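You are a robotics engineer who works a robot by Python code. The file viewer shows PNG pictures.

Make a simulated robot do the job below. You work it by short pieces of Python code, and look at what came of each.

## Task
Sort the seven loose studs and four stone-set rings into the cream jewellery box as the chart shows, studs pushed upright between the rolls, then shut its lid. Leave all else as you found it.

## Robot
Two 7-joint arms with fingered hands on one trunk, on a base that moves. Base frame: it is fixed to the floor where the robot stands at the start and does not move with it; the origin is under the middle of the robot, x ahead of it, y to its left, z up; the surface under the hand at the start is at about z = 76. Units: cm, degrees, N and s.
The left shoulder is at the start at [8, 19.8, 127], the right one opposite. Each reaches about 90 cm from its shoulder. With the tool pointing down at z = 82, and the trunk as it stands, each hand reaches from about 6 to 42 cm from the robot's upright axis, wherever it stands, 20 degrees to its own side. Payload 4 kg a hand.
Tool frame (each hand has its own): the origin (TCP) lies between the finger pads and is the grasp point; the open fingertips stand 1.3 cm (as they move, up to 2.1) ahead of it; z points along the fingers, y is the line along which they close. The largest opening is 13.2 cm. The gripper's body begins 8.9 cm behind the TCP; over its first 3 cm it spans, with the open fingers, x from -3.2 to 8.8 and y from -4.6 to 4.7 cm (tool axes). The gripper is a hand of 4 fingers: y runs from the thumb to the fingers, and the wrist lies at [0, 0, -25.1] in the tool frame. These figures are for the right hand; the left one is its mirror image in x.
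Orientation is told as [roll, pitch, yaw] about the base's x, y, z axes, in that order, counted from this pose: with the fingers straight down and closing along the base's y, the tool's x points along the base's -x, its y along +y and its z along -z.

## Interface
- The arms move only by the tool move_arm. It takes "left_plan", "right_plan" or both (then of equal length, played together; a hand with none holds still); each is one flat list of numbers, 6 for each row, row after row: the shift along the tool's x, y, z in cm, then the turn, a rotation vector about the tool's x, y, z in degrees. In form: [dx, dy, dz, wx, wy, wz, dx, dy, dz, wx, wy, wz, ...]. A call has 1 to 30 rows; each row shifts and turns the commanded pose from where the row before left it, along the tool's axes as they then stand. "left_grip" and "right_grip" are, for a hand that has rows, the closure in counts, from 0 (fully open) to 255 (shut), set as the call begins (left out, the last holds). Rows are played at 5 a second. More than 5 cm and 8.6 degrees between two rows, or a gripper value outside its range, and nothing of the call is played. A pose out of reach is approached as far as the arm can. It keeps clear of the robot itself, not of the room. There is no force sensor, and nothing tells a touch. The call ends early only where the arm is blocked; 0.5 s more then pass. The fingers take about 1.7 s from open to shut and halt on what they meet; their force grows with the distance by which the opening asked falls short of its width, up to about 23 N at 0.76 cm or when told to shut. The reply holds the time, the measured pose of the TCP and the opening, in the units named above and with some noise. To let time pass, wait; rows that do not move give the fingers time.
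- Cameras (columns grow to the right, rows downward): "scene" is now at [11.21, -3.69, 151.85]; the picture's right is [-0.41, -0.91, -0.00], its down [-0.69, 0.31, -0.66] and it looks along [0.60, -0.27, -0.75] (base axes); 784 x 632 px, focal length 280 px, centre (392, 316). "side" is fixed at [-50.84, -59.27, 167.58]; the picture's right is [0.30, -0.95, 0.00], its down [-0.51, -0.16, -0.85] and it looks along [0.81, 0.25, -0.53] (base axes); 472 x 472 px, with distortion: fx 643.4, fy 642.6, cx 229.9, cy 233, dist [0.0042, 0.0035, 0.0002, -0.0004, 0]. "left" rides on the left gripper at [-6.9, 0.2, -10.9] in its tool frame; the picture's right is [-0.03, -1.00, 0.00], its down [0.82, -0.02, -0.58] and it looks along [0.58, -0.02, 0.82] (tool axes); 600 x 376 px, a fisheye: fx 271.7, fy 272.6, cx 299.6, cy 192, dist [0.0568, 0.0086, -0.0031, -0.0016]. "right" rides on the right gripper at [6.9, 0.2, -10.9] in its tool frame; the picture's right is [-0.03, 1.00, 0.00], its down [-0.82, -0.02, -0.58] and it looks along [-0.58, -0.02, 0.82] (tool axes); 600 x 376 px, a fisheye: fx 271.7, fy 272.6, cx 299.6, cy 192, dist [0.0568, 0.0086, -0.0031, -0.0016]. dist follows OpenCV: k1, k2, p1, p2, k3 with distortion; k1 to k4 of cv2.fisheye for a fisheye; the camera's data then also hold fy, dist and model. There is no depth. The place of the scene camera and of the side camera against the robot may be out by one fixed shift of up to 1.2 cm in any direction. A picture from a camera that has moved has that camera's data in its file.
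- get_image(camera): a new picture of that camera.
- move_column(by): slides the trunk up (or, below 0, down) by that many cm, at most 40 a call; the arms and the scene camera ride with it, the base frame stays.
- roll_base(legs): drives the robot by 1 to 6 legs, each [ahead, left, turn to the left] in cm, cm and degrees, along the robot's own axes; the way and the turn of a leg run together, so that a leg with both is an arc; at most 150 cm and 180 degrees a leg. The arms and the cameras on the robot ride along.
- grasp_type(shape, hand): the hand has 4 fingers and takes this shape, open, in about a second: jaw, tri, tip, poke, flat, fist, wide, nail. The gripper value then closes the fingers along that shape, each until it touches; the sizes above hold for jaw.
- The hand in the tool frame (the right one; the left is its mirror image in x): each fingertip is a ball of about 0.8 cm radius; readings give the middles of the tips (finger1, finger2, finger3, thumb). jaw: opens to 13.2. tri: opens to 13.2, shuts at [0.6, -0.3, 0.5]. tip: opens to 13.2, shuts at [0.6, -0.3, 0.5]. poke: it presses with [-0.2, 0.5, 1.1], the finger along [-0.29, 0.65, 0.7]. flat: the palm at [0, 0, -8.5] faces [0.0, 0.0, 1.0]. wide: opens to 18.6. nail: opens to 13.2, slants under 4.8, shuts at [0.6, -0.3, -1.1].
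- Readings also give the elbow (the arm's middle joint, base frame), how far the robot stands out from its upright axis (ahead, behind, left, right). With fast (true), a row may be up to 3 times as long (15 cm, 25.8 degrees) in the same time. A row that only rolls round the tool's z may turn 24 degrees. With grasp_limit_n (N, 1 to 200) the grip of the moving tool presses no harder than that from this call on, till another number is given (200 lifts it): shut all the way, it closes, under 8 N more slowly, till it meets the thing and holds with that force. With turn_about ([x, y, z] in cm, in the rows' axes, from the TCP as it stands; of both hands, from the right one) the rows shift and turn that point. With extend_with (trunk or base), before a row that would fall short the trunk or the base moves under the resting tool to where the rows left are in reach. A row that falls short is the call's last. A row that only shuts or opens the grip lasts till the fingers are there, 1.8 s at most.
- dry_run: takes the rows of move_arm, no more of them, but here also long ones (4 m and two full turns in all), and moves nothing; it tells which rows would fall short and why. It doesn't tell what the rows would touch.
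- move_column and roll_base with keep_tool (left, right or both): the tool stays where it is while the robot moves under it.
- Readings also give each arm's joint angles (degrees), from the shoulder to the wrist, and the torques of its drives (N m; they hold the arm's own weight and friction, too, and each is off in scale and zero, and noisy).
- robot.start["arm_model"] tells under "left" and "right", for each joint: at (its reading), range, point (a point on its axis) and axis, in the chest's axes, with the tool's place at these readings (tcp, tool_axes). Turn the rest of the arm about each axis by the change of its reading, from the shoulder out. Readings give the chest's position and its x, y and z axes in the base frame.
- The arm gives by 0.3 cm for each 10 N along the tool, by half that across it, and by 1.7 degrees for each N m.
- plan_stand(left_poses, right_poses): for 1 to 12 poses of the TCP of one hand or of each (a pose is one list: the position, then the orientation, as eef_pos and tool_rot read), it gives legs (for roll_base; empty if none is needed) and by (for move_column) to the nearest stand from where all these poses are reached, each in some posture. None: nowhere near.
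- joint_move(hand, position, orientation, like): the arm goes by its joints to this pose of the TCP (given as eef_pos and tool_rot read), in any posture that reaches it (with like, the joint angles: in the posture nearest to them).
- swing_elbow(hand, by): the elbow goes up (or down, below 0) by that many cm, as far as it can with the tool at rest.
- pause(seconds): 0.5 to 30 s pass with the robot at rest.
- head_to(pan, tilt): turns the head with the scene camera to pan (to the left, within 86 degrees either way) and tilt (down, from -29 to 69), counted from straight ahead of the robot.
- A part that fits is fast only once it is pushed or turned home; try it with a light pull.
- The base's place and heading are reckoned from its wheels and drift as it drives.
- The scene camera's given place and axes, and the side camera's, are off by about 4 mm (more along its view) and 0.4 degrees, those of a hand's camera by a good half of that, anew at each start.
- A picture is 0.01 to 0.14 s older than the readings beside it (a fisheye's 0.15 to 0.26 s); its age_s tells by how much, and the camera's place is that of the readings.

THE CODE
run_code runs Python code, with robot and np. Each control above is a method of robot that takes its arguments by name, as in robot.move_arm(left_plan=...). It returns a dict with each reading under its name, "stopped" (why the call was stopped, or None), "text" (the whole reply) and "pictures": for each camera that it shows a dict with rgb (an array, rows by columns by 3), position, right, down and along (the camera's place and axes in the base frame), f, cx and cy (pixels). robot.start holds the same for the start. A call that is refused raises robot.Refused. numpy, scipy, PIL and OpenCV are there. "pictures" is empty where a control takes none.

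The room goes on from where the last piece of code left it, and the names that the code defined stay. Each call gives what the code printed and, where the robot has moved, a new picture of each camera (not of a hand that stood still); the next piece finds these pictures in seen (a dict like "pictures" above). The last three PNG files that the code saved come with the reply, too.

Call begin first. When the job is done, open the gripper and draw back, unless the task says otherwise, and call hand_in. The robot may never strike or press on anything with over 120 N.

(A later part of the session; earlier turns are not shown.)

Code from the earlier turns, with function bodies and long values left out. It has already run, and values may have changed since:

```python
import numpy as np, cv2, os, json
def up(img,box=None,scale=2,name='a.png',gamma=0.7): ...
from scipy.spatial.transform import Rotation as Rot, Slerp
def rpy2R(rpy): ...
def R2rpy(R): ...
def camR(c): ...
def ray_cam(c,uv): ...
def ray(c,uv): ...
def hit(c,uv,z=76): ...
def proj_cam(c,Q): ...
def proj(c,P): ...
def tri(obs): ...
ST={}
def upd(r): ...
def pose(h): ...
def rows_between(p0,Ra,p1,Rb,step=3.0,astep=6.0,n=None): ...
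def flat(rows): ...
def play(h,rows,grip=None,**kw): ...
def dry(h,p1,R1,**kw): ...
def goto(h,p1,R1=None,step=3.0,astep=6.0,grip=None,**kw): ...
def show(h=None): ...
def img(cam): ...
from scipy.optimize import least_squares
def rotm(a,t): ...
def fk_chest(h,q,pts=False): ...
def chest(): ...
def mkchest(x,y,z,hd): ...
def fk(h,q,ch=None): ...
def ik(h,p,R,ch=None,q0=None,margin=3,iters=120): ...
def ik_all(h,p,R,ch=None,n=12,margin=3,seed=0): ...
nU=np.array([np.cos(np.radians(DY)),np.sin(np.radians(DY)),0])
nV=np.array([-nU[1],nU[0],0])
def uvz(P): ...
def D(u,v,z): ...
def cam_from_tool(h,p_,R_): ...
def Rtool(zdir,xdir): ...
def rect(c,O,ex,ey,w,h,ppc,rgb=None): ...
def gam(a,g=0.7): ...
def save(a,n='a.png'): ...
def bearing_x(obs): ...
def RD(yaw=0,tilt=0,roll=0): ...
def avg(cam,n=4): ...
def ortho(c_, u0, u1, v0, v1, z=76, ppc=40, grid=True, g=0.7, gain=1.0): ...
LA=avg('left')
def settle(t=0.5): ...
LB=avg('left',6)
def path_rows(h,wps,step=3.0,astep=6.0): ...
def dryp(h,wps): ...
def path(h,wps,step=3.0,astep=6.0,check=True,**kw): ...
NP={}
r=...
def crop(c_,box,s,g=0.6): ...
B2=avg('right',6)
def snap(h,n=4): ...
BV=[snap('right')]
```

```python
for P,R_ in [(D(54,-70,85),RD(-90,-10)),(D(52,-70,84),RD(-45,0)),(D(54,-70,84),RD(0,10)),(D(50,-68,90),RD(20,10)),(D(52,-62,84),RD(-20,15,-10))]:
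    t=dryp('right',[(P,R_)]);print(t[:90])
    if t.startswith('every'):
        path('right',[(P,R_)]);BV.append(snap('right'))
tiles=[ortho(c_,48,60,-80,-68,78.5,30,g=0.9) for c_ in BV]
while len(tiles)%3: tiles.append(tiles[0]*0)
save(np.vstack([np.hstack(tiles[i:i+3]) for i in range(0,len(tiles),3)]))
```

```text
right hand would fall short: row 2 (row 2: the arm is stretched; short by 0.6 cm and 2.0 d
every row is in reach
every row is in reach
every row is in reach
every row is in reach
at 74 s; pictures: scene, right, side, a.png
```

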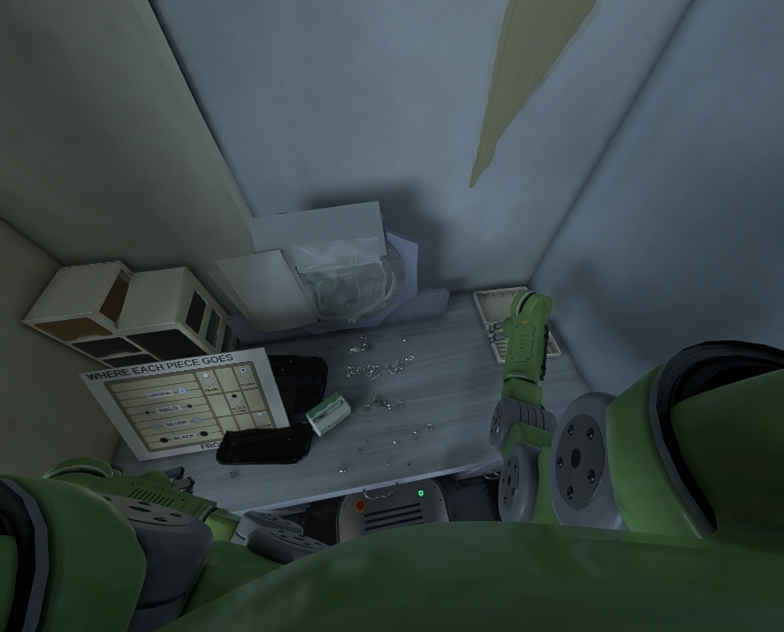

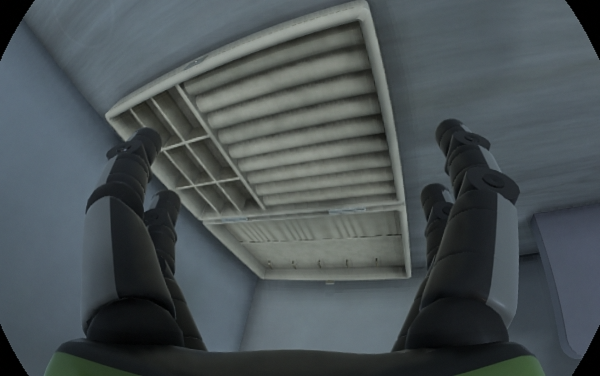

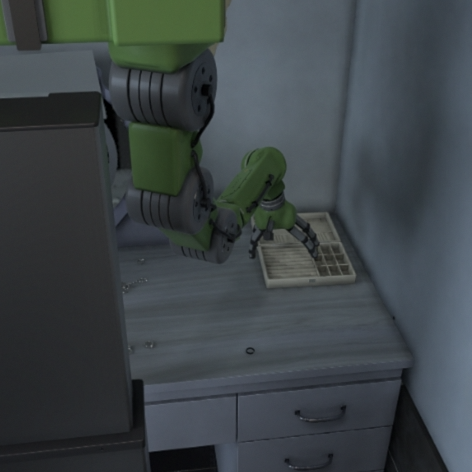

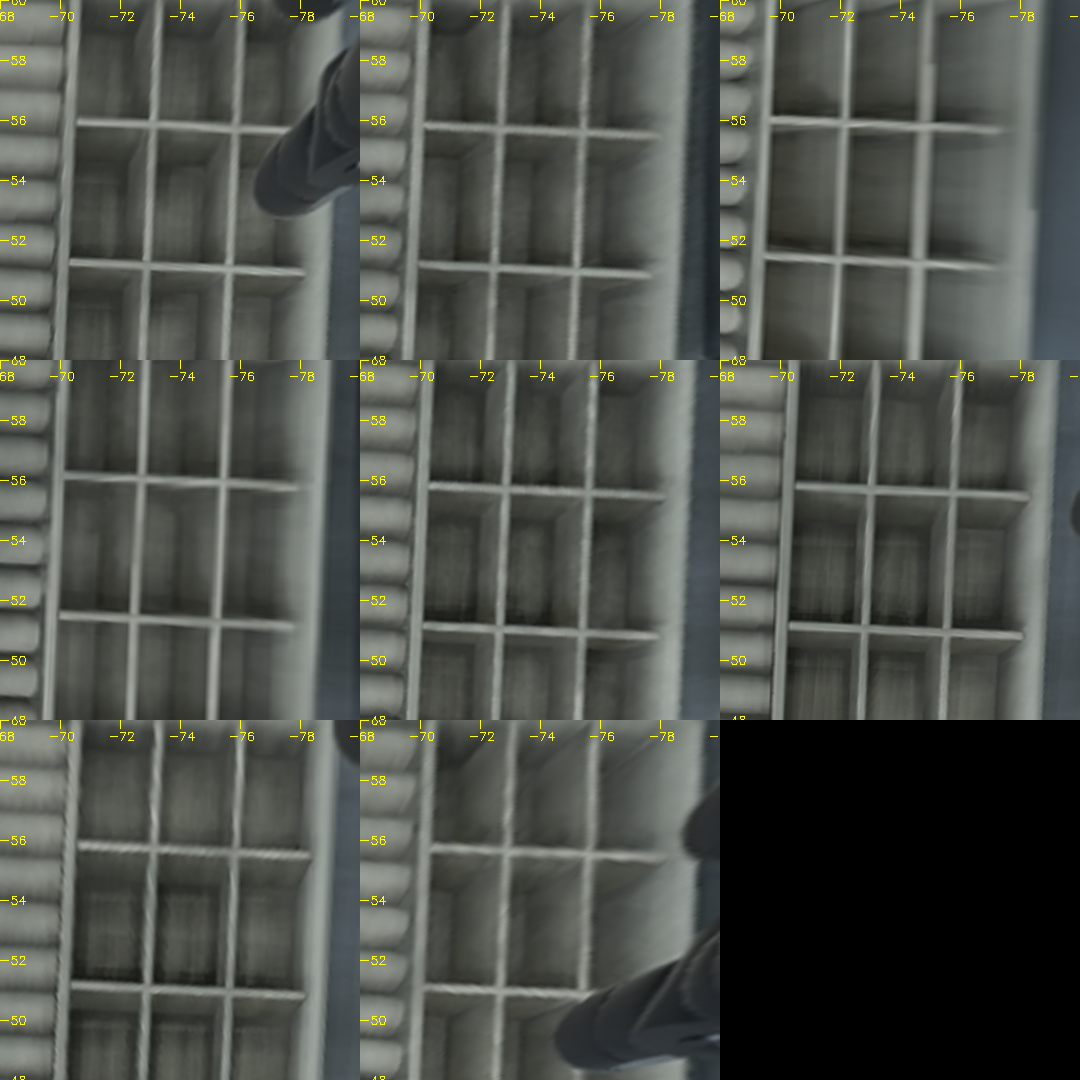

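```python
from scipy import ndimage as ndi
def gray(c_): return c_['rgb'].astype(np.float32).mean(2)
def crossing(c_,u,v,z,ppc=50):
    g=gray(c_)
    for it in range(3):
        w=1.3
        a=rect(c_,D(u+w,v+w,z),-nV,-nU,2*w,2*w,ppc,rgb=g)
        # shear out box yaw
        n=a.shape[0];Mx=cv2.getRotationMatrix2D(((n-1)/2,(n-1)/2),2.5,1);a=cv2.warpAffine(a,Mx,(n,n),borderMode=cv2.BORDER_REPLICATE)
        def pk(pf):
            s=-ndi.gaussian_filter1d(pf,0.1*ppc,order=2,mode='nearest');i=np.argmax(s[15:-15])+15
            return i+0.5*(s[i-1]-s[i+1])/(s[i-1]-2*s[i]+s[i+1])
        x=pk(a.mean(0));y=pk(a.mean(1))
        v-= (x-(n-1)/2)/ppc;u-=(y-(n-1)/2)/ppc
    return u,v
X0=[(55.9,-72.8),(55.8,-75.5),(51.2,-72.6),(51.1,-75.3)]
OBS=[]
for i,c_ in enumerate(BV):
    for j,(u,v) in enumerate(X0):
        if i==7 and j==3: continue
        uu,vv=crossing(c_,u,v,78.5);OBS.append((i,j,proj(c_,D(uu,vv,78.5))))
def corr(c_,x):
    d=dict(c_);Rc=camR(c_);d['position']=np.array(c_['position'])+Rc@x[:3]
    d['right'],d['down'],d['along']=(Rc@Rot.from_rotvec(np.radians(x[3:6])).as_matrix()).T
    return d
def resf(x):
    Pp=x[6:].reshape(-1,3)
    cs=[corr(c_,x[:6]) for c_ in BV]
    return np.r_[np.concatenate([proj(cs[i],Pp[j])-uv for i,j,uv in OBS]),x[:3]/0.25*0.7,x[3:6]/0.25*0.7]
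x0=np.r_[np.zeros(6),np.concatenate([D(u,v,78.5) for u,v in X0])]
o=least_squares(resf,x0);print(o.x[:6],uvz(o.x[6:].reshape(-1,3)));rr=o.fun[:-6].reshape(-1,2)
for i in range(len(BV)): print(i,rr[[k for k,ob in enumerate(OBS) if ob[0]==i]].ravel())
for c_ in BV: print(c_['tR'].T@(c_['position']-c_['tp']),(c_['tR'].T@camR(c_))[:,2],(c_['tR'].T@camR(c_))[:,0])
```

```text
[ 0.14  0.06  0.31 -0.06 -0.15  0.22] [[ 56.04 -73.    78.22]
 [ 55.89 -75.75  78.22]
 [ 51.35 -72.77  78.2 ]
 [ 51.21 -75.51  78.2 ]]
0 [ 0.33 -1.54  0.44 -1.26  0.51 -1.35  0.6  -1.34]
1 [-0.44  0.28 -0.36  0.21 -0.53  0.23 -0.33  0.17]
2 [0.13 0.76 0.02 0.71 0.04 0.72 0.14 0.62]
3 [-0.75 -0.61 -0.74 -0.4  -0.87 -0.26 -0.72 -0.53]
4 [0.86 0.4  0.92 0.24 0.99 0.4  1.23 0.28]
5 [-0.49  0.23 -0.54  0.11 -0.47  0.14 -0.53  0.26]
6 [-0.65  0.34 -0.73  0.4  -0.75  0.23 -0.65  0.32]
7 [0.99 0.08 0.92 0.04 1.13 0.13]
[  6.82   0.2  -10.95] [-0.58 -0.02  0.82] [-0.02  1.    0.  ]
[  6.89   0.25 -10.81] [-0.58 -0.02  0.82] [-0.02  1.    0.  ]
[  6.9    0.11 -10.89] [-0.58 -0.01  0.82] [-0.03  1.   -0.  ]
[  6.82   0.19 -10.85] [-0.58 -0.01  0.82] [-0.02  1.   -0.  ]
[  6.91   0.12 -10.91] [-0.58 -0.02  0.82] [-0.02  1.    0.  ]
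[  6.83   0.2  -10.83] [-0.58 -0.01  0.82] [-0.02  1.   -0.  ]
[  6.87   0.26 -10.93] [-0.58 -0.01  0.82] [-0.03  1.   -0.  ]
[  7.04   0.11 -10.97] [-0.58 -0.02  0.82] [-0.03  1.    0.  ]
at 74 s; pictures: none, as the robot has not moved
```

```python
CAL={'right':o.x[:6].copy(),'left':np.zeros(6)}
BC=[corr(c_,CAL['right']) for c_ in BV]
for c_ in BC: print(uvz(c_['position']))
save(np.hstack([ortho(BC[i],45,64,-72,-56,77.8,40,g=1.0,gain=1.3) for i in (3,0)]))
save(crop(BV[2],(170,90,420,210),6,1.0)*1.3,'b.png')
```

```text
[ 43.68 -65.62  94.55]
[ 46.75 -59.5   93.53]
[ 54.39 -54.81  88.85]
[ 54.34 -58.52  97.05]
[ 47.35 -65.14  94.59]
[ 45.61 -69.53  93.31]
[ 42.16 -70.64  99.4 ]
[ 43.93 -56.83  92.36]
at 74 s; pictures: a.png, b.png
```

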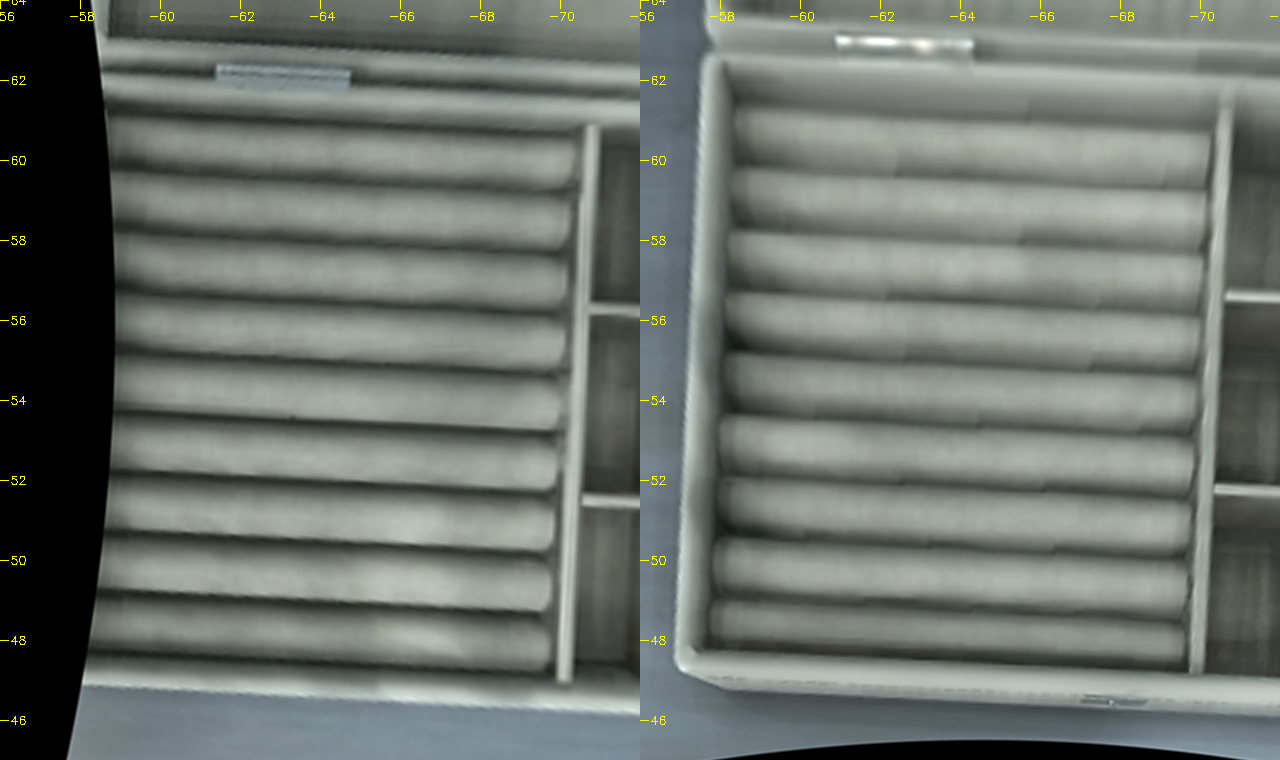

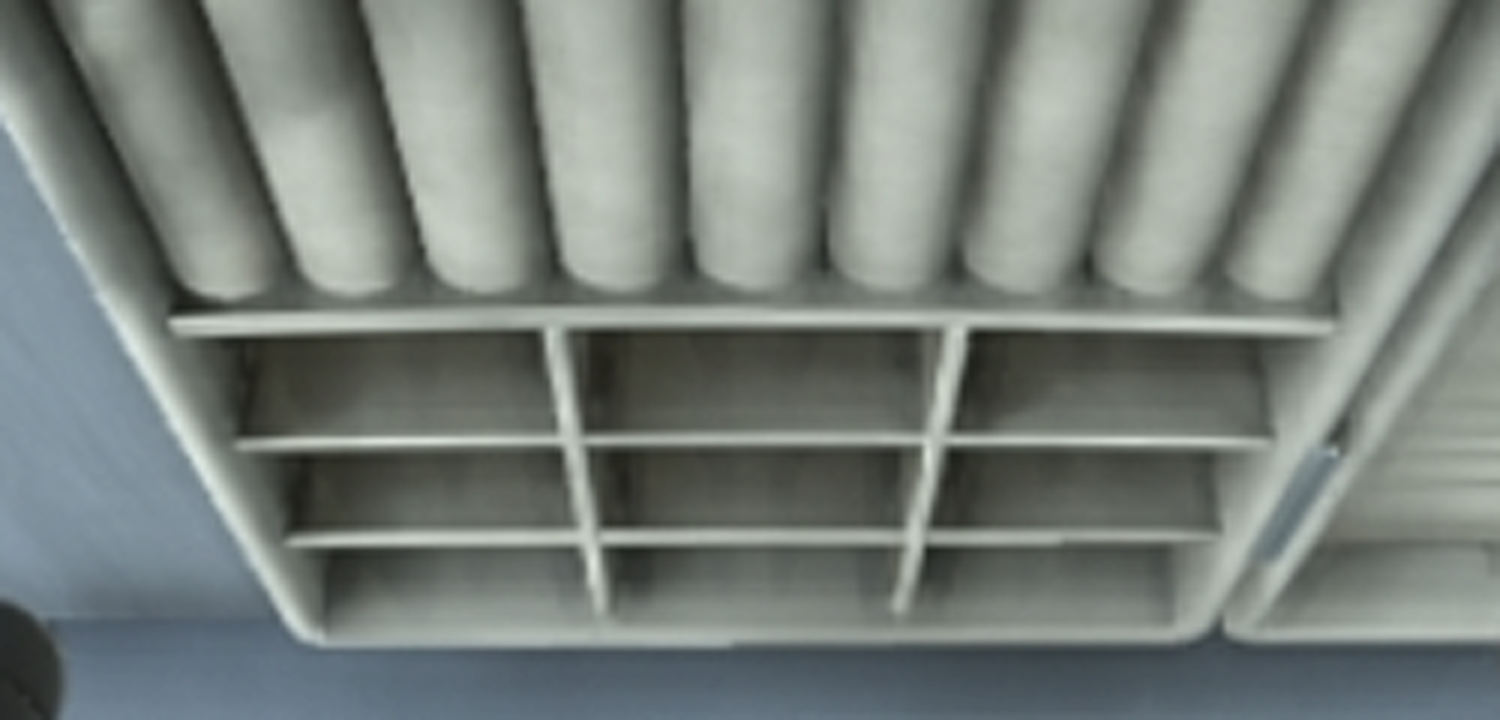

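```python
BYAW=-2.9
bA=np.cos(np.radians(BYAW))*nU+np.sin(np.radians(BYAW))*nV;bB=np.cross([0,0,1],bA)
BO=D(53.62,-74.26,0)
def Bx(a,b,z): return BO+a*bA+b*bB+np.array([0,0,z])
def abz(P): P=np.array(P)-BO;return np.stack([P@bA,P@bB,P[...,2]],-1)
def toolcam(h,cal=None):
    sg=1 if h=='right' else -1
    d={k:v for k,v in robot.start['pictures'][h].items() if k!='rgb'}
    d['position']=TC[h][0];d['right'],d['down'],d['along']=TC[h][1].T
    return corr(d,CAL[h] if cal is None else cal)
def meas_mount(h,n=25):
    ps=[];Rs=[]
    for i in range(n):
        r=upd(robot.pause(seconds=0.5));p_,R_=pose(h);c_=img(h)
        ps.append(R_.T@(c_['position']-p_));Rs.append(R_.T@camR(c_))
    u_,_,vt=np.linalg.svd(np.mean(Rs,0));print(h,np.mean(ps,0),np.std(ps,0),(u_@vt).T.round(4).tolist())
    return np.mean(ps,0),u_@vt
TC={h:meas_mount(h,15) for h in('left','right')}
def sph(c_,P,r,n=60):
    d=np.array(P)-c_['position'];L_=np.linalg.norm(d);d=d/L_
    e1=np.cross(d,[0.3,0.5,0.8]);e1/=np.linalg.norm(e1);e2=np.cross(d,e1);t=np.linspace(0,2*np.pi,n)
    return proj(c_,np.array(P)-d*r*r/L_+r*np.sqrt(1-r*r/L_**2)*(np.cos(t)[:,None]*e1+np.sin(t)[:,None]*e2))
def draw(a,uv,box,s,col=(255,0,0),dots=True):
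    for q in np.atleast_2d(uv):
        cv2.circle(a,(int(round((q[0]-box[0]+.5)*s-.5)),int(round((q[1]-box[1]+.5)*s-.5))),1,col,-1)
box=(240,110,380,260);s_=7
a=crop(NP[215],box,s_);tc=toolcam('left')
for P in [[-1.8,1.79,-1.1],[1.8,1.79,-1.12],[1.8,-1.8,-1.12],[-1.8,-1.8,-1.1]]: draw(a,sph(tc,P,0.8),box,s_)
save(a)
```

```text
left [ -6.76   0.21 -10.83] [0. 0. 0.] [[-0.0261, -0.9997, 0.0009], [0.8168, -0.0219, -0.5764], [0.5763, -0.0143, 0.8171]]
right [  7.03   0.11 -10.96] [0. 0. 0.] [[-0.0277, 0.9996, 0.0014], [-0.8156, -0.0218, -0.5783], [-0.578, -0.0171, 0.8159]]
at 90 s; pictures: scene, side, a.png
```

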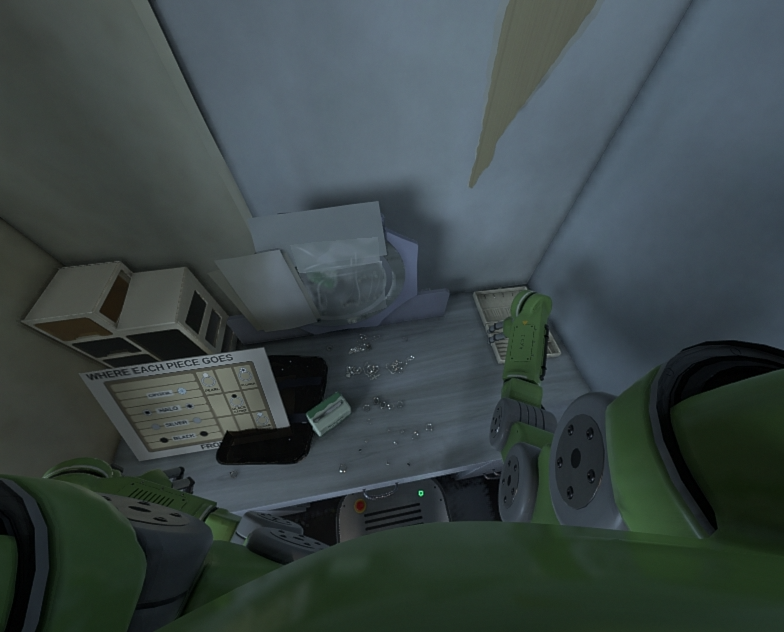

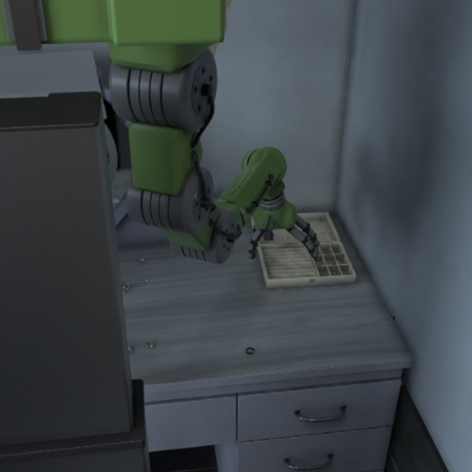

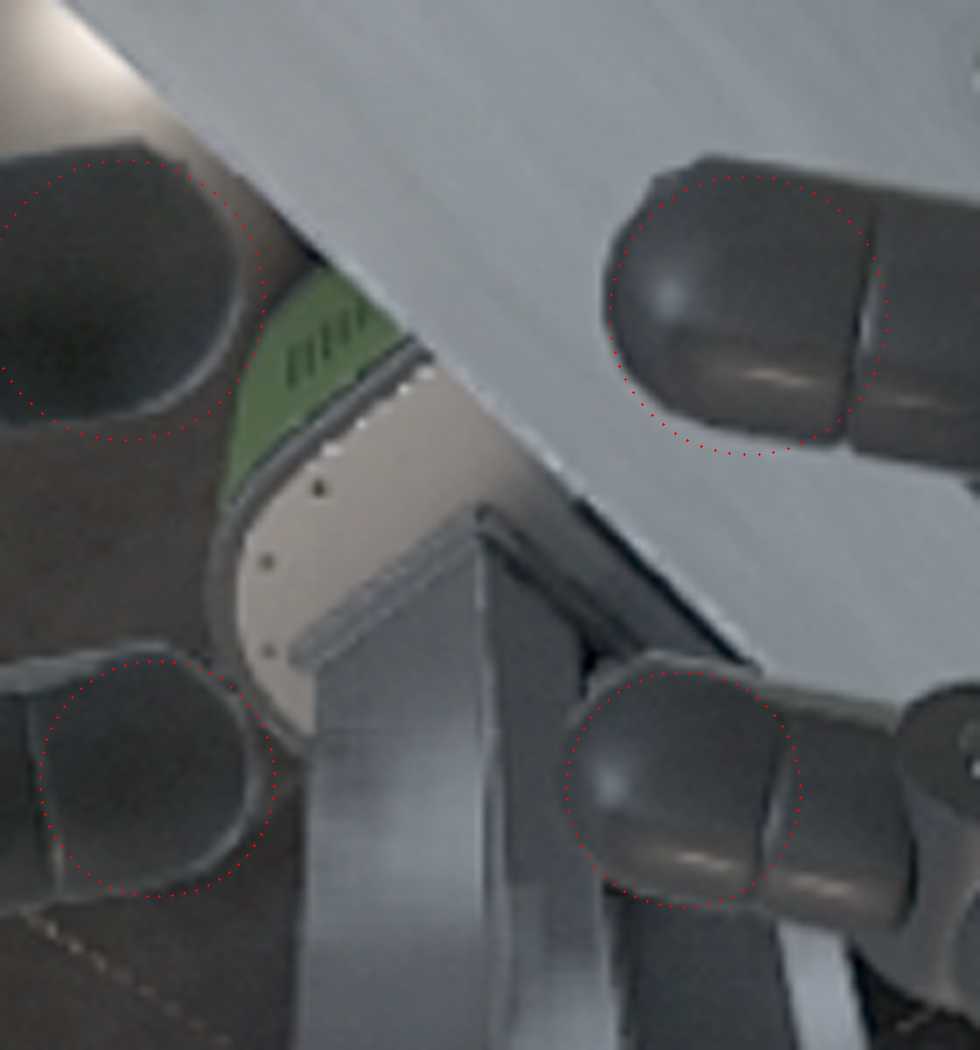

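```python
rec=[]
for i in range(12):
    d=0.3*(1 if i%2==0 else -1)
    play('right',[[0,0,-d,0,0,0]]);settle();c_=img('right');p_,R_=pose('right')
    uu=crossing(c_,55.9,-73,78.3)
    rec.append(np.r_[p_,c_['position'],fk('right',ST['right_joint angles'])[0],proj(c_,D(*uu,78.3)),uu,ST['right_tool_rot']])
rec=np.array(rec)
print(rec[::2]);print('std',rec[::2].std(0),'\n',rec[1::2].std(0))
```

```text
[[ 73.04 -34.11  84.2   63.49 -32.86  92.63  72.87 -34.15  84.26 217.21 180.89  55.72 -72.95 -10.6  -14.7    5.  ]
 [ 73.09 -34.3   84.23  63.35 -33.    92.79  72.9  -34.27  84.4  218.49 180.69  55.68 -72.99 -10.6  -14.7    5.  ]
 [ 73.11 -34.29  84.36  63.4  -32.96  92.77  72.9  -34.18  84.34 218.1  180.21  55.68 -72.94 -10.6  -14.7    5.  ]
 [ 73.22 -34.25  84.44  63.6  -32.87  92.93  73.   -34.2   84.49 217.93 178.8   55.86 -73.1  -10.6  -14.7    5.  ]
 [ 73.18 -34.35  84.33  63.71 -32.84  92.63  73.04 -34.19  84.38 217.99 179.02  55.7  -72.77 -10.6  -14.7    5.  ]
 [ 73.32 -34.2   84.14  63.68 -32.94  92.78  73.11 -34.17  84.34 217.38 178.79  55.74 -73.06 -10.6  -14.7    5.  ]]
std [0.09 0.08 0.1  0.14 0.06 0.1  0.09 0.04 0.07 0.44 0.89 0.06 0.11 0.   0.   0.  ] 
 [0.12 0.05 0.05 0.09 0.09 0.03 0.1  0.06 0.04 0.61 0.75 0.05 0.04 0.   0.   0.  ]
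at 102 s; pictures: scene, side
```

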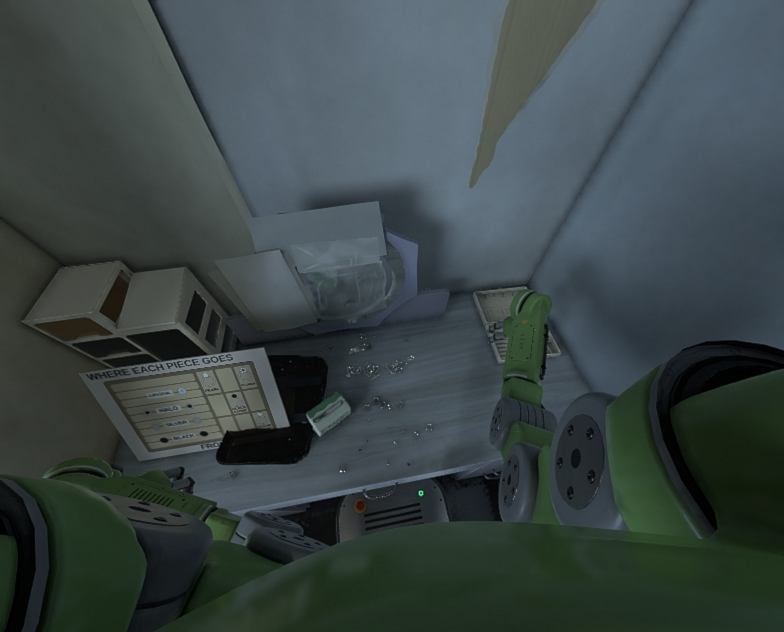

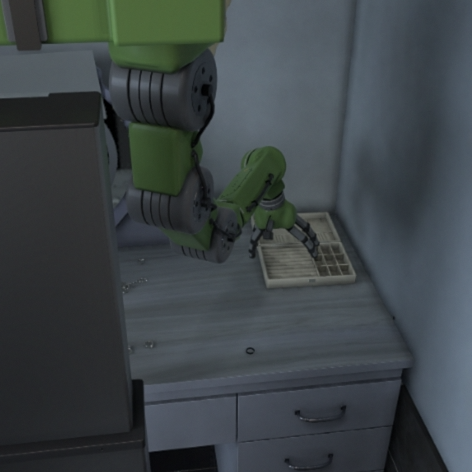

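```python
def mean_mount(lst):
    ps=[c_['tR'].T@(c_['position']-c_['tp']) for c_ in lst];Rs=[c_['tR'].T@camR(c_) for c_ in lst]
    u_,_,vt=np.linalg.svd(np.mean(Rs,0));return np.mean(ps,0),u_@vt
TC['right']=(np.array([6.89,0.19,-10.89]),mean_mount(BV)[1]);print(TC['right'][1].T.round(4).tolist())
Mx=np.diag([-1.,1,1]);Rl=Mx@TC['right'][1]@np.diag([-1.,1,1])
TC['left']=(np.array([-6.89,0.19,-10.89]),Rl);print(Rl.T.round(4).tolist())
def tcp_for(P,R_,off): return np.array(P)-R_@np.array(off,float)
ringK=D(29.0,26.5,76)
for yaw in (0,10,20):
    R_=RD(yaw)
    w=[(tcp_for(ringK+[0,0,8],R_,[-1.8,0,-0.3]),R_),(tcp_for(ringK,R_,[-1.8,0,-0.3]),R_)]
    print(yaw,dryp('left',w))
show('left');print(ST['chest position'])
```

```text
[[-0.0252, 0.9997, 0.0009], [-0.8161, -0.0201, -0.5776], [-0.5774, -0.0153, 0.8163]]
[[-0.0252, -0.9997, -0.0009], [0.8161, -0.0201, -0.5776], [0.5774, -0.0153, 0.8163]]
0 left hand would fall short: row 4 (row 4: the arm would meet the robot's body; short by 0.9 cm and 5.0 degrees; another posture of the arm reaches the last pose; with extend_with the robot looks for a place from which the rows are in reach)
10 every row is in reach
20 every row is in reach
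left [7.89, 39.97, 88.03] [0.0, 0.3, 70.2] w 0.0 q [65.5, -28.8, 45.1, 87.9, 131.9, 131.7, -158.0] elb [8.28, 9.49, 109.45]
[9.0, -11.77, 139.03]
at 102 s; pictures: scene, side
```

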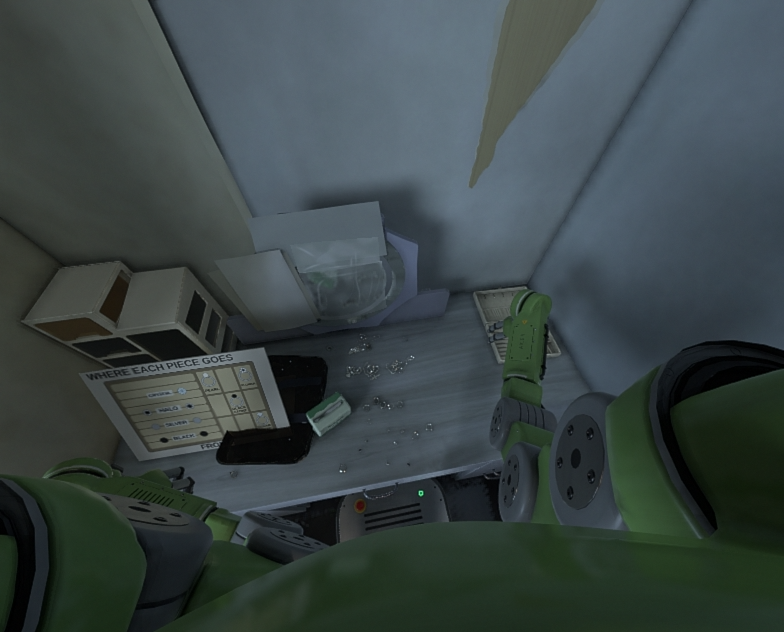

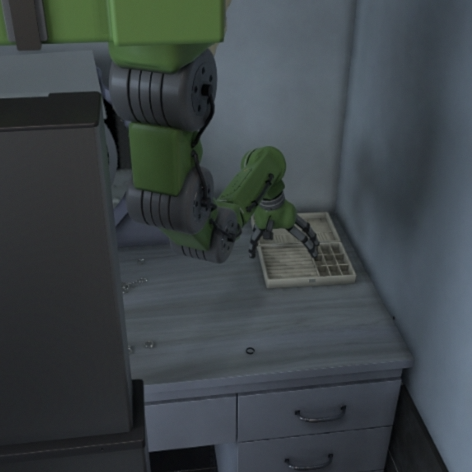

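```python
def snap(h,n=3,t=0.5):
    settle(t);c_=avg(h,n);c_['tp'],c_['tR']=pose(h);c_['tips']=np.array(ST[h+'_fingertips']);c_['w']=ST[h+'_width']
    return corr(c_,CAL[h])
R_=RD(10)
path('left',[(tcp_for(ringK+[0,0,9]-1.0*nU,R_,[-1.8,0,-0.3]),R_)],grip=190)
K1=snap('left');show('left')
save(ortho(K1,22,36,17,35,76.2,55))
```

```text
left [12.75, 34.9, 84.67] [0.0, -0.3, 34.8] w 3.27 q [55.1, -41.6, 50.6, 84.5, 142.5, 114.2, -172.7] elb [6.88, 4.48, 111.43]
at 105 s; pictures: scene, left, side, a.png
```

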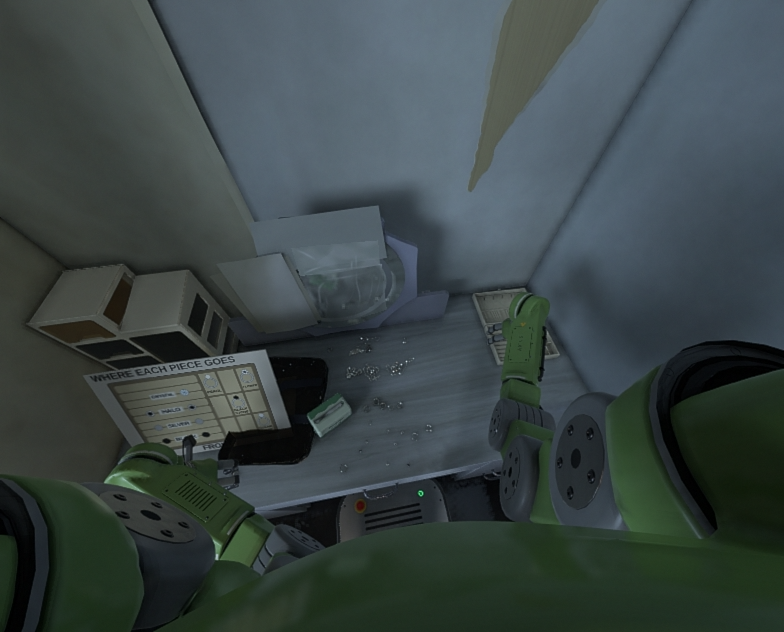

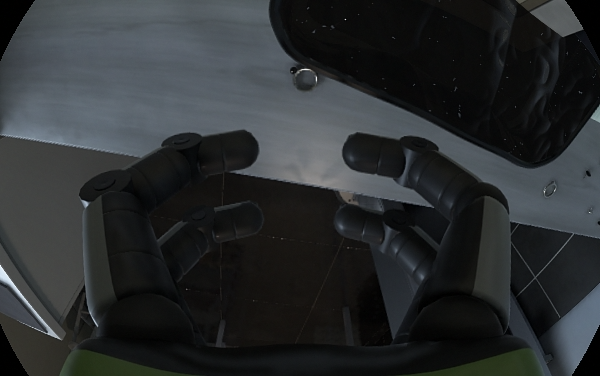

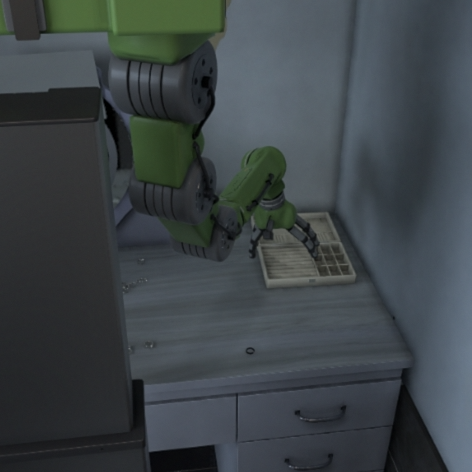

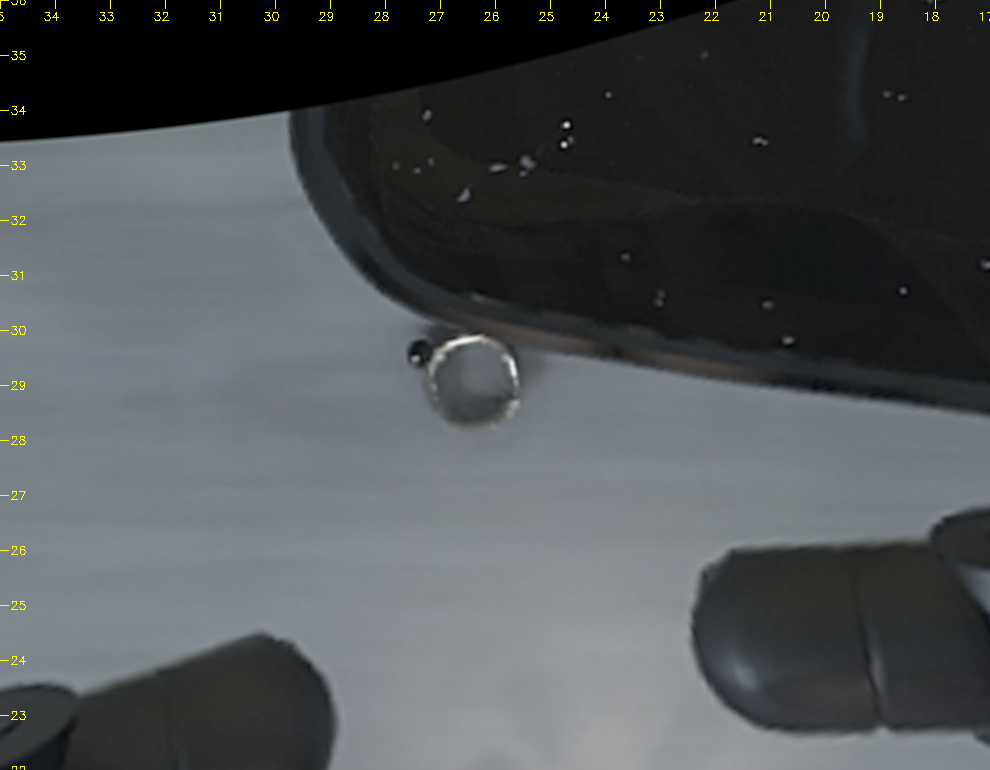

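```python
ringK=D(29.05,26.4,76)
R_=RD(172)
pA=pose('left')[0]
path('left',[(pA+[0,0,1],RD(90)),(tcp_for(ringK+[0,0,8]-0.5*nU,R_,[1.8,0,-0.3]),R_)],astep=8)
print(dryp('left',[(tcp_for(ringK,R_,[1.8,0,-0.3]),R_)]))
K2=snap('left');show('left')
save(ortho(K2,22,36,17,35,76.2,55))
```

```text
every row is in reach
left [12.63, 35.42, 83.43] [-0.2, 0.0, -163.0] w 3.27 q [54.9, -30.2, 31.6, 94.7, 140.0, 118.2, -12.5] elb [7.15, 5.11, 109.0]
at 110 s; pictures: scene, left, side, a.png
```

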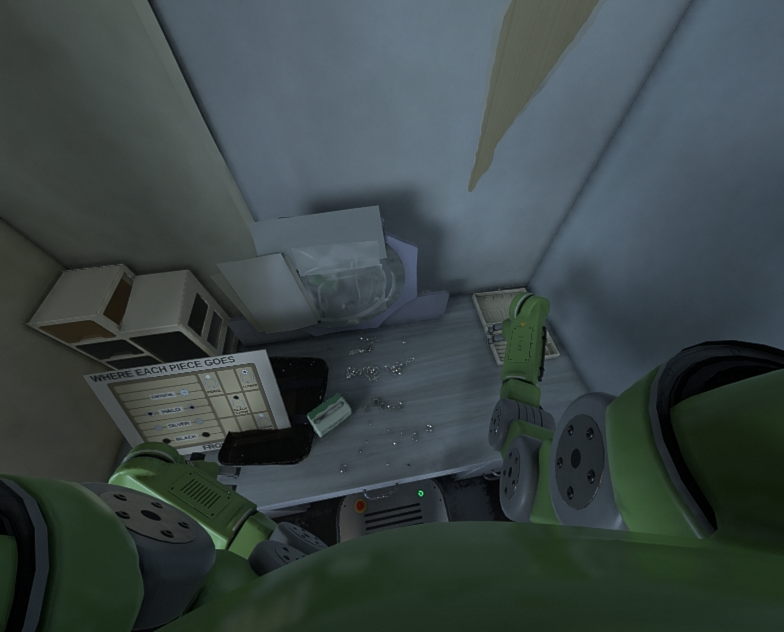

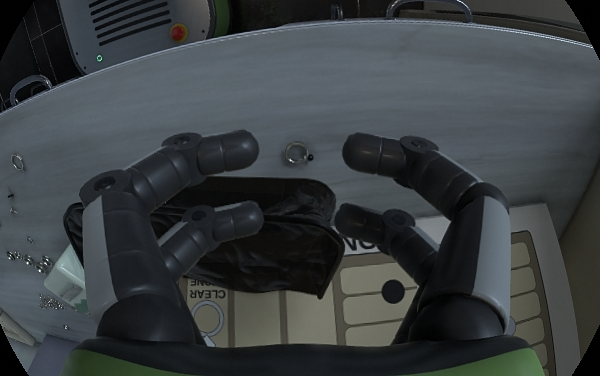

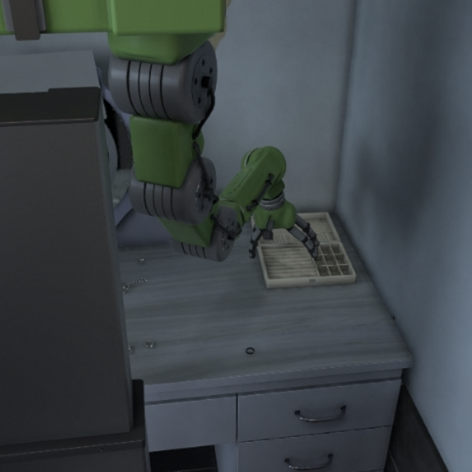

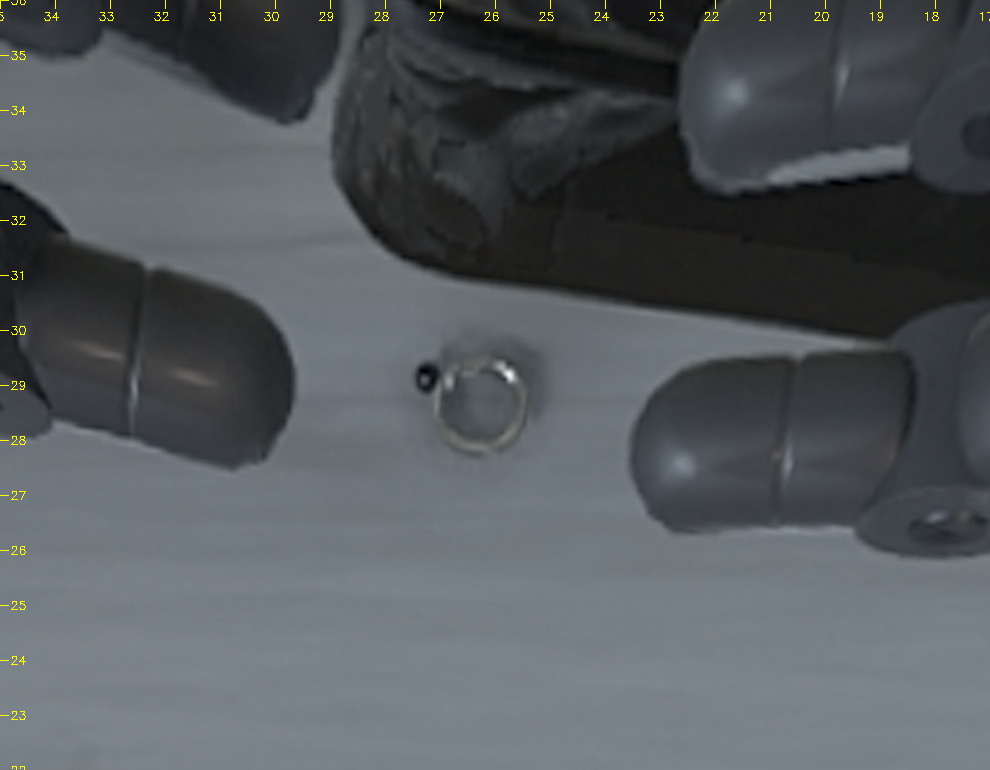

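```python
def tip_edges(c_,h,tips,shape,cal,r=0.8,rad=6):
    tc=toolcam(h,cal);g=ndi.gaussian_filter(np.log(gray(c_)+8),0.7);out=[]
    for P in tips:
        P=np.array(P,float);uv=sph(tc,P,r,90)[:-1];c0=proj(tc,P)
        if shape=='nail': ax=np.array([0,-np.sign(P[1]),0.0]);lim=0.3
        else: ax=np.array([0,-np.sign(P[1])*0.3,1.0]);lim=0.1
        d=proj(tc,P+0.1*ax)-c0;d/=np.linalg.norm(d)
        if shape=='nail': d=d+np.array([0,0.45]);d/=np.linalg.norm(d);lim=0.55
        for q in uv:
            n=(q-c0)/np.linalg.norm(q-c0)
            if n@d<lim: continue
            t=np.arange(-rad,rad+.01,0.25);pr=ndi.map_coordinates(g,[q[1]+t*n[1],q[0]+t*n[0]],order=3)
            gr=np.gradient(pr,0.25);i=np.argmax(gr)
            if gr[i]>0.05 and 0<i<len(t)-1: out.append((P,q+t[i]*n))
    return out
def fit_tips(h,views,x0):
    x=np.r_[x0,0.8]
    for it,rad in enumerate((6,3,2)):
        E=[e for c_,tips,sh in views for e in tip_edges(c_,h,tips,sh,x[:6],x[6],rad)]
        Ps=np.array([e[0] for e in E]);U=np.array([e[1] for e in E])
        def f(x):
            tc=toolcam(h,x[:6]);d=ray(tc,U);v=Ps-tc['position']
            return np.r_[(np.linalg.norm(np.cross(v,d),axis=1)-x[6])/0.05/4,x[:3]/0.25,x[3:6]/0.25]
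        o=least_squares(f,x,loss='soft_l1',f_scale=2);x=o.x
    print(h,x.round(3),len(E),'rms cm',(o.fun[:-6].std()*0.2).round(3))
    return x
def sym(tips):
    t=np.array(tips,float);return np.stack([np.sign(t[:,0])*1.8,np.sign(t[:,1])*np.abs(t[:,1]).mean(),np.full(4,t[:,2].mean())],1)
JT=np.array([[1.8,7.4,.5],[-1.8,7.4,.5],[-1.8,-7.4,.5],[1.8,-7.4,.5]])
print(K1['tips'],K2['tips'])
xl=fit_tips('left',[(K2,sym(K2['tips']),'nail'),(K1,sym(K1['tips']),'nail'),(LB,JT,'jaw'),(LA,JT,'jaw')],np.zeros(6))
xr=fit_tips('right',[(BV[0],JT,'jaw'),(BV[2],JT,'jaw'),(BV[3],JT,'jaw')],np.zeros(6))
print(CAL['right'])
box=(210,120,390,260);s_=6
a=crop(K2,box,s_);tc=toolcam('left',xl[:6])
for P in sym(K2['tips']): draw(a,sph(tc,P,xl[6]),box,s_)
save(a)
```

```text
[[-1.75  2.6  -0.99]
 [ 1.8   2.45 -0.95]
 [ 1.83 -2.53 -1.09]
 [-1.91 -2.48 -1.16]] [[-1.75  2.6  -0.99]
 [ 1.8   2.45 -0.95]
 [ 1.83 -2.53 -1.09]
 [-1.91 -2.48 -1.16]]
left [0.03 0.14 0.21 0.12 0.03 0.03 0.79] 499 rms cm 0.027
right [ 0.09  0.09  0.43  0.12 -0.03  0.17  0.81] 495 rms cm 0.029
[ 0.14  0.06  0.31 -0.06 -0.15  0.22]
at 110 s; pictures: a.png
```

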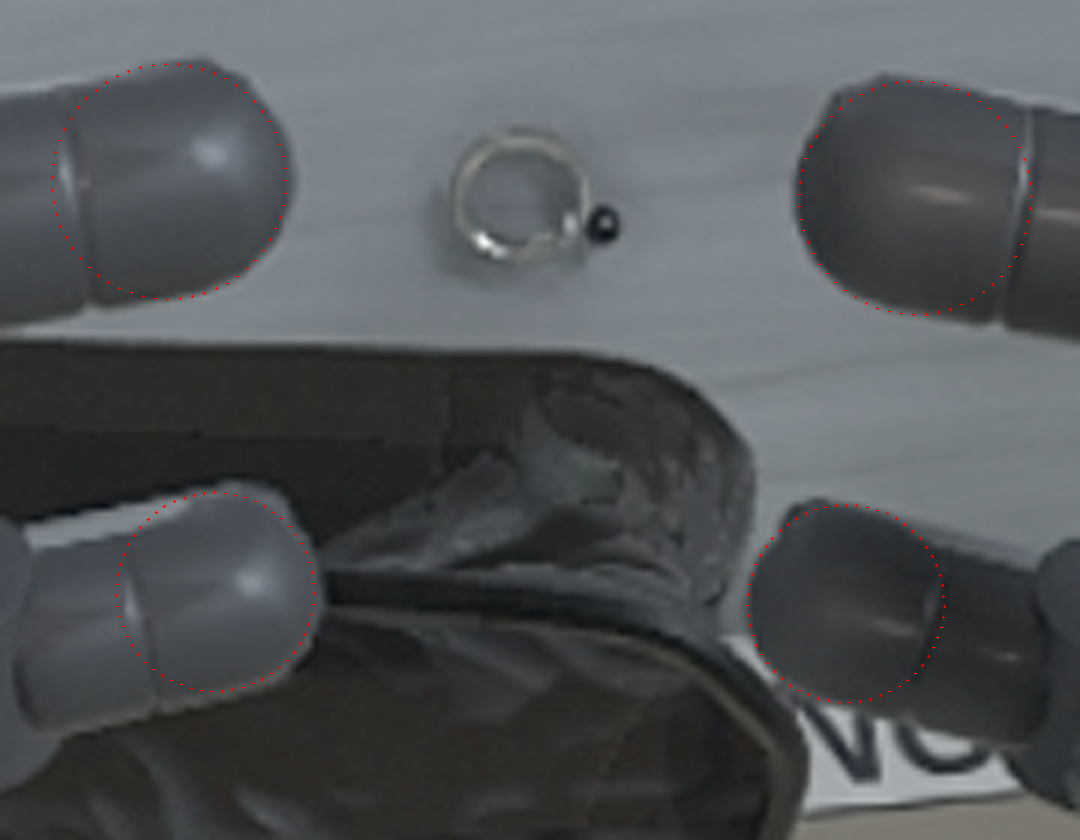

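```python
CAL['left']=xl[:6].copy();CAL['right']=np.array([0.11,0.08,0.39,0.05,-0.07,0.19])
def opx(c_,u1,v1,ppc,z,x,y): return proj(c_,D(u1-y/ppc,v1-x/ppc,z))
ob=[(corr(K1,CAL['left']),opx(K1,36,35,55,76.2,419,353)),(corr(K2,CAL['left']),opx(K2,36,35,55,76.2,427,377))]
P,e=tri(ob);print('stone',uvz(P),e)
ob=[(corr(K1,CAL['left']),opx(K1,36,35,55,76.2,473,381)),(corr(K2,CAL['left']),opx(K2,36,35,55,76.2,480,405))]
P,e=tri(ob);print('ring',uvz(P),e)
ringK=np.r_[P[:2],76]
R_=RD(171)
goto('left',tcp_for(ringK+[0,0,4]-0.3*nU+0.15*nV,R_,[1.8,0,-0.3]),R_,step=1.5)
goto('left',tcp_for(ringK+[0,0,1.5]+0.15*nV,R_,[1.8,0,-0.3]),R_,step=1)
K3=snap('left');show('left');print(ST['left_joint torques'])
save(crop(K3,(150,100,450,280),4))
```

```text
stone [29.38 27.28 76.02] [[0.3, 0.1], [0.3, -0.0]]
ring [28.87 26.3  76.02] [[0.2, 0.0], [0.2, -0.0]]
left [13.26, 35.47, 77.33] [0.4, -0.1, -163.6] w 3.27 q [54.2, -24.8, 24.0, 88.4, 146.4, 106.5, -6.2] elb [7.04, 5.79, 107.21]
[0.16, 3.65, 6.93, 6.61, -0.08, -0.03, -0.1]
at 113 s; pictures: scene, left, side, a.png
```

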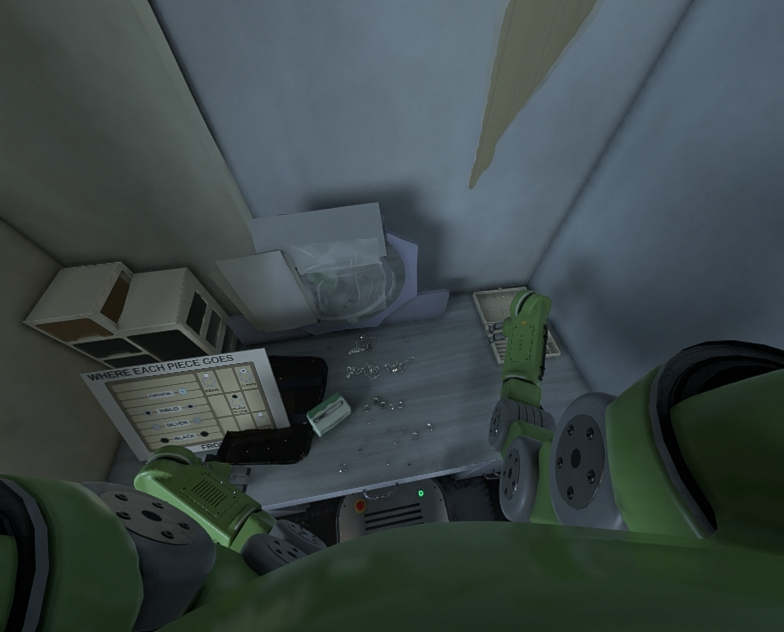

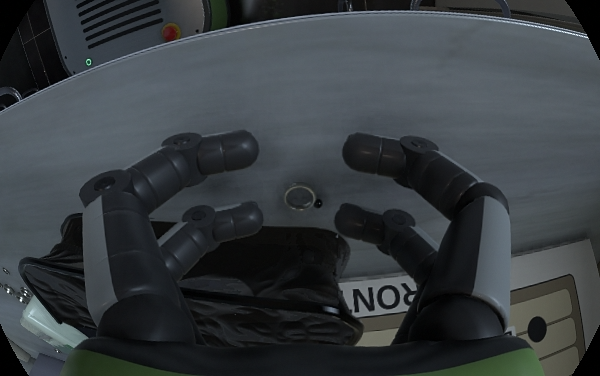

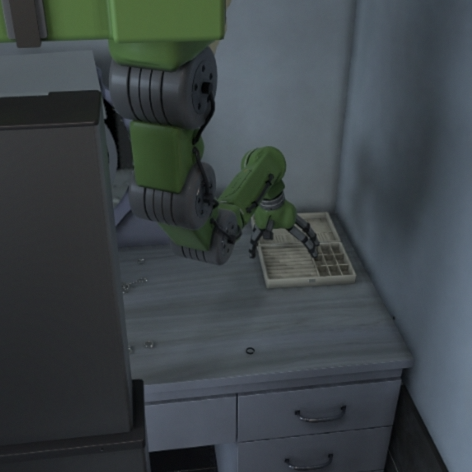

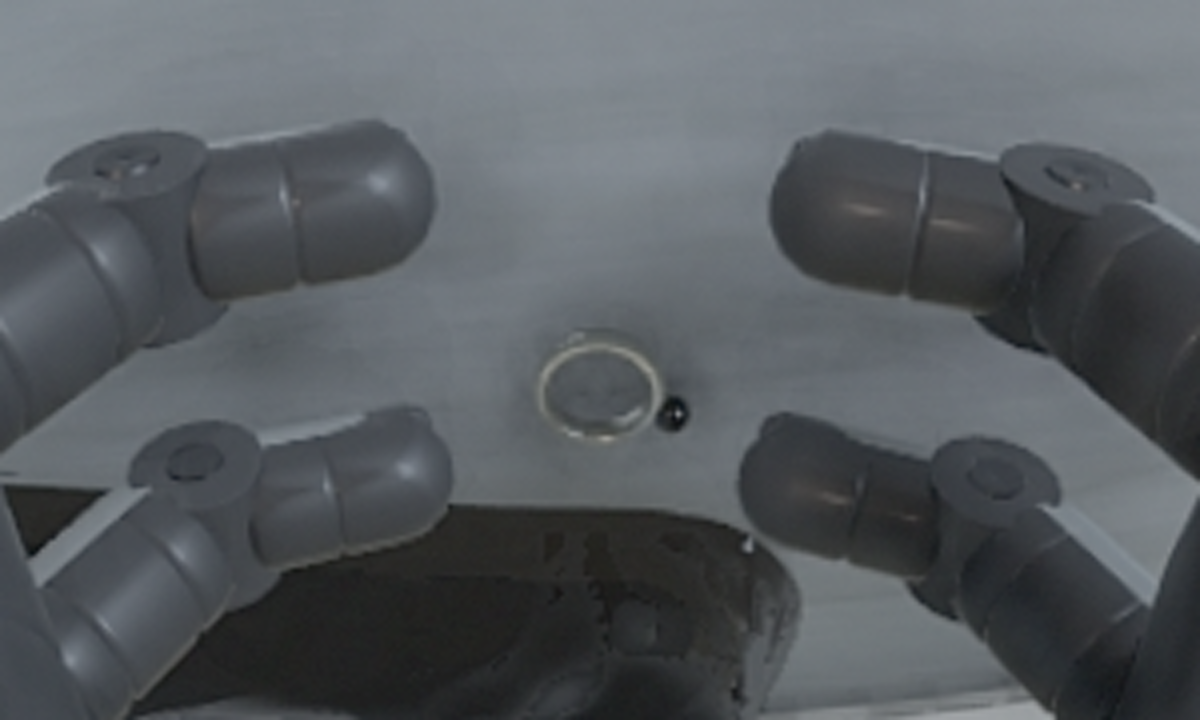

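```python
def jac(h):
    cp,cR=chest();p_,R_,P,A=fk_chest(h,ST[h+'_joint angles'],True)
    return cR@np.cross(A,p_-P).T/100
def force(h,t0):
    dt=np.array(ST[h+'_joint torques'])-t0;J=jac(h)
    W=np.array([1/.12,1/.15,1/.1,1/.08,1/.05,1/.04,1/.03])
    return -np.linalg.lstsq(J.T*W[:,None],dt*W,rcond=None)[0]
def rel(h,dw,rv=(0,0,0),n=1,**kw):
    R_=pose(h)[1]
    return play(h,[list(R_.T@np.array(dw,float)/n)+list(np.array(rv,float)/n)]*n,**kw)
def tq(h): return np.array(ST[h+'_joint torques'],float)
rel('left',[0,0,-0.5]);settle();t0=tq('left')
for i in range(10):
    rel('left',[0,0,-0.2]);settle();F=force('left',t0)
    print(i,pose('left')[0][2],fk('left',ST['left_joint angles'])[0][2].round(2),F,tq('left')-t0,np.array(ST['left_fingertips'])[:,2])
    if F[2]>2.5: break
K4=snap('left');save(crop(K4,(200,110,400,260),6))
```

```text
0 76.63 76.64 [ 0.15  0.57 -0.92] [-0.08 -0.44 -0.33  0.43  0.04  0.02  0.01] [-0.99 -0.95 -1.09 -1.16]
1 76.33 76.45 [ 0.77  0.62 -1.02] [ 0.51 -0.34 -0.25  0.27 -0.06  0.02  0.  ] [-0.99 -0.95 -1.09 -1.16]
2 76.21 76.27 [ 0.29  0.4  -0.94] [-0.25 -0.11 -0.23  0.4  -0.07  0.01  0.  ] [-0.99 -0.95 -1.09 -1.16]
3 75.85 76.09 [ 0.25  0.69 -1.48] [ 0.05 -0.34 -0.23  0.56  0.04  0.04 -0.02] [-0.99 -0.95 -1.09 -1.16]
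4 75.64 75.85 [ 0.53  1.08 -0.35] [ 0.1  -0.86 -0.6  -0.09 -0.04  0.13  0.05] [-0.99 -0.95 -1.09 -1.16]
5 75.6 75.81 [0.13 0.36 2.35] [ 0.47 -0.52 -1.54 -0.5   0.08  0.04  0.03] [-1.11 -1.1  -1.09 -1.16]
6 75.71 75.64 [-0.65  0.05  6.44] [ 0.32 -1.56 -2.45 -1.7   0.26  0.03 -0.06] [-1.11 -1.1  -1.09 -1.02]
at 122 s; pictures: scene, left, side, a.png
```

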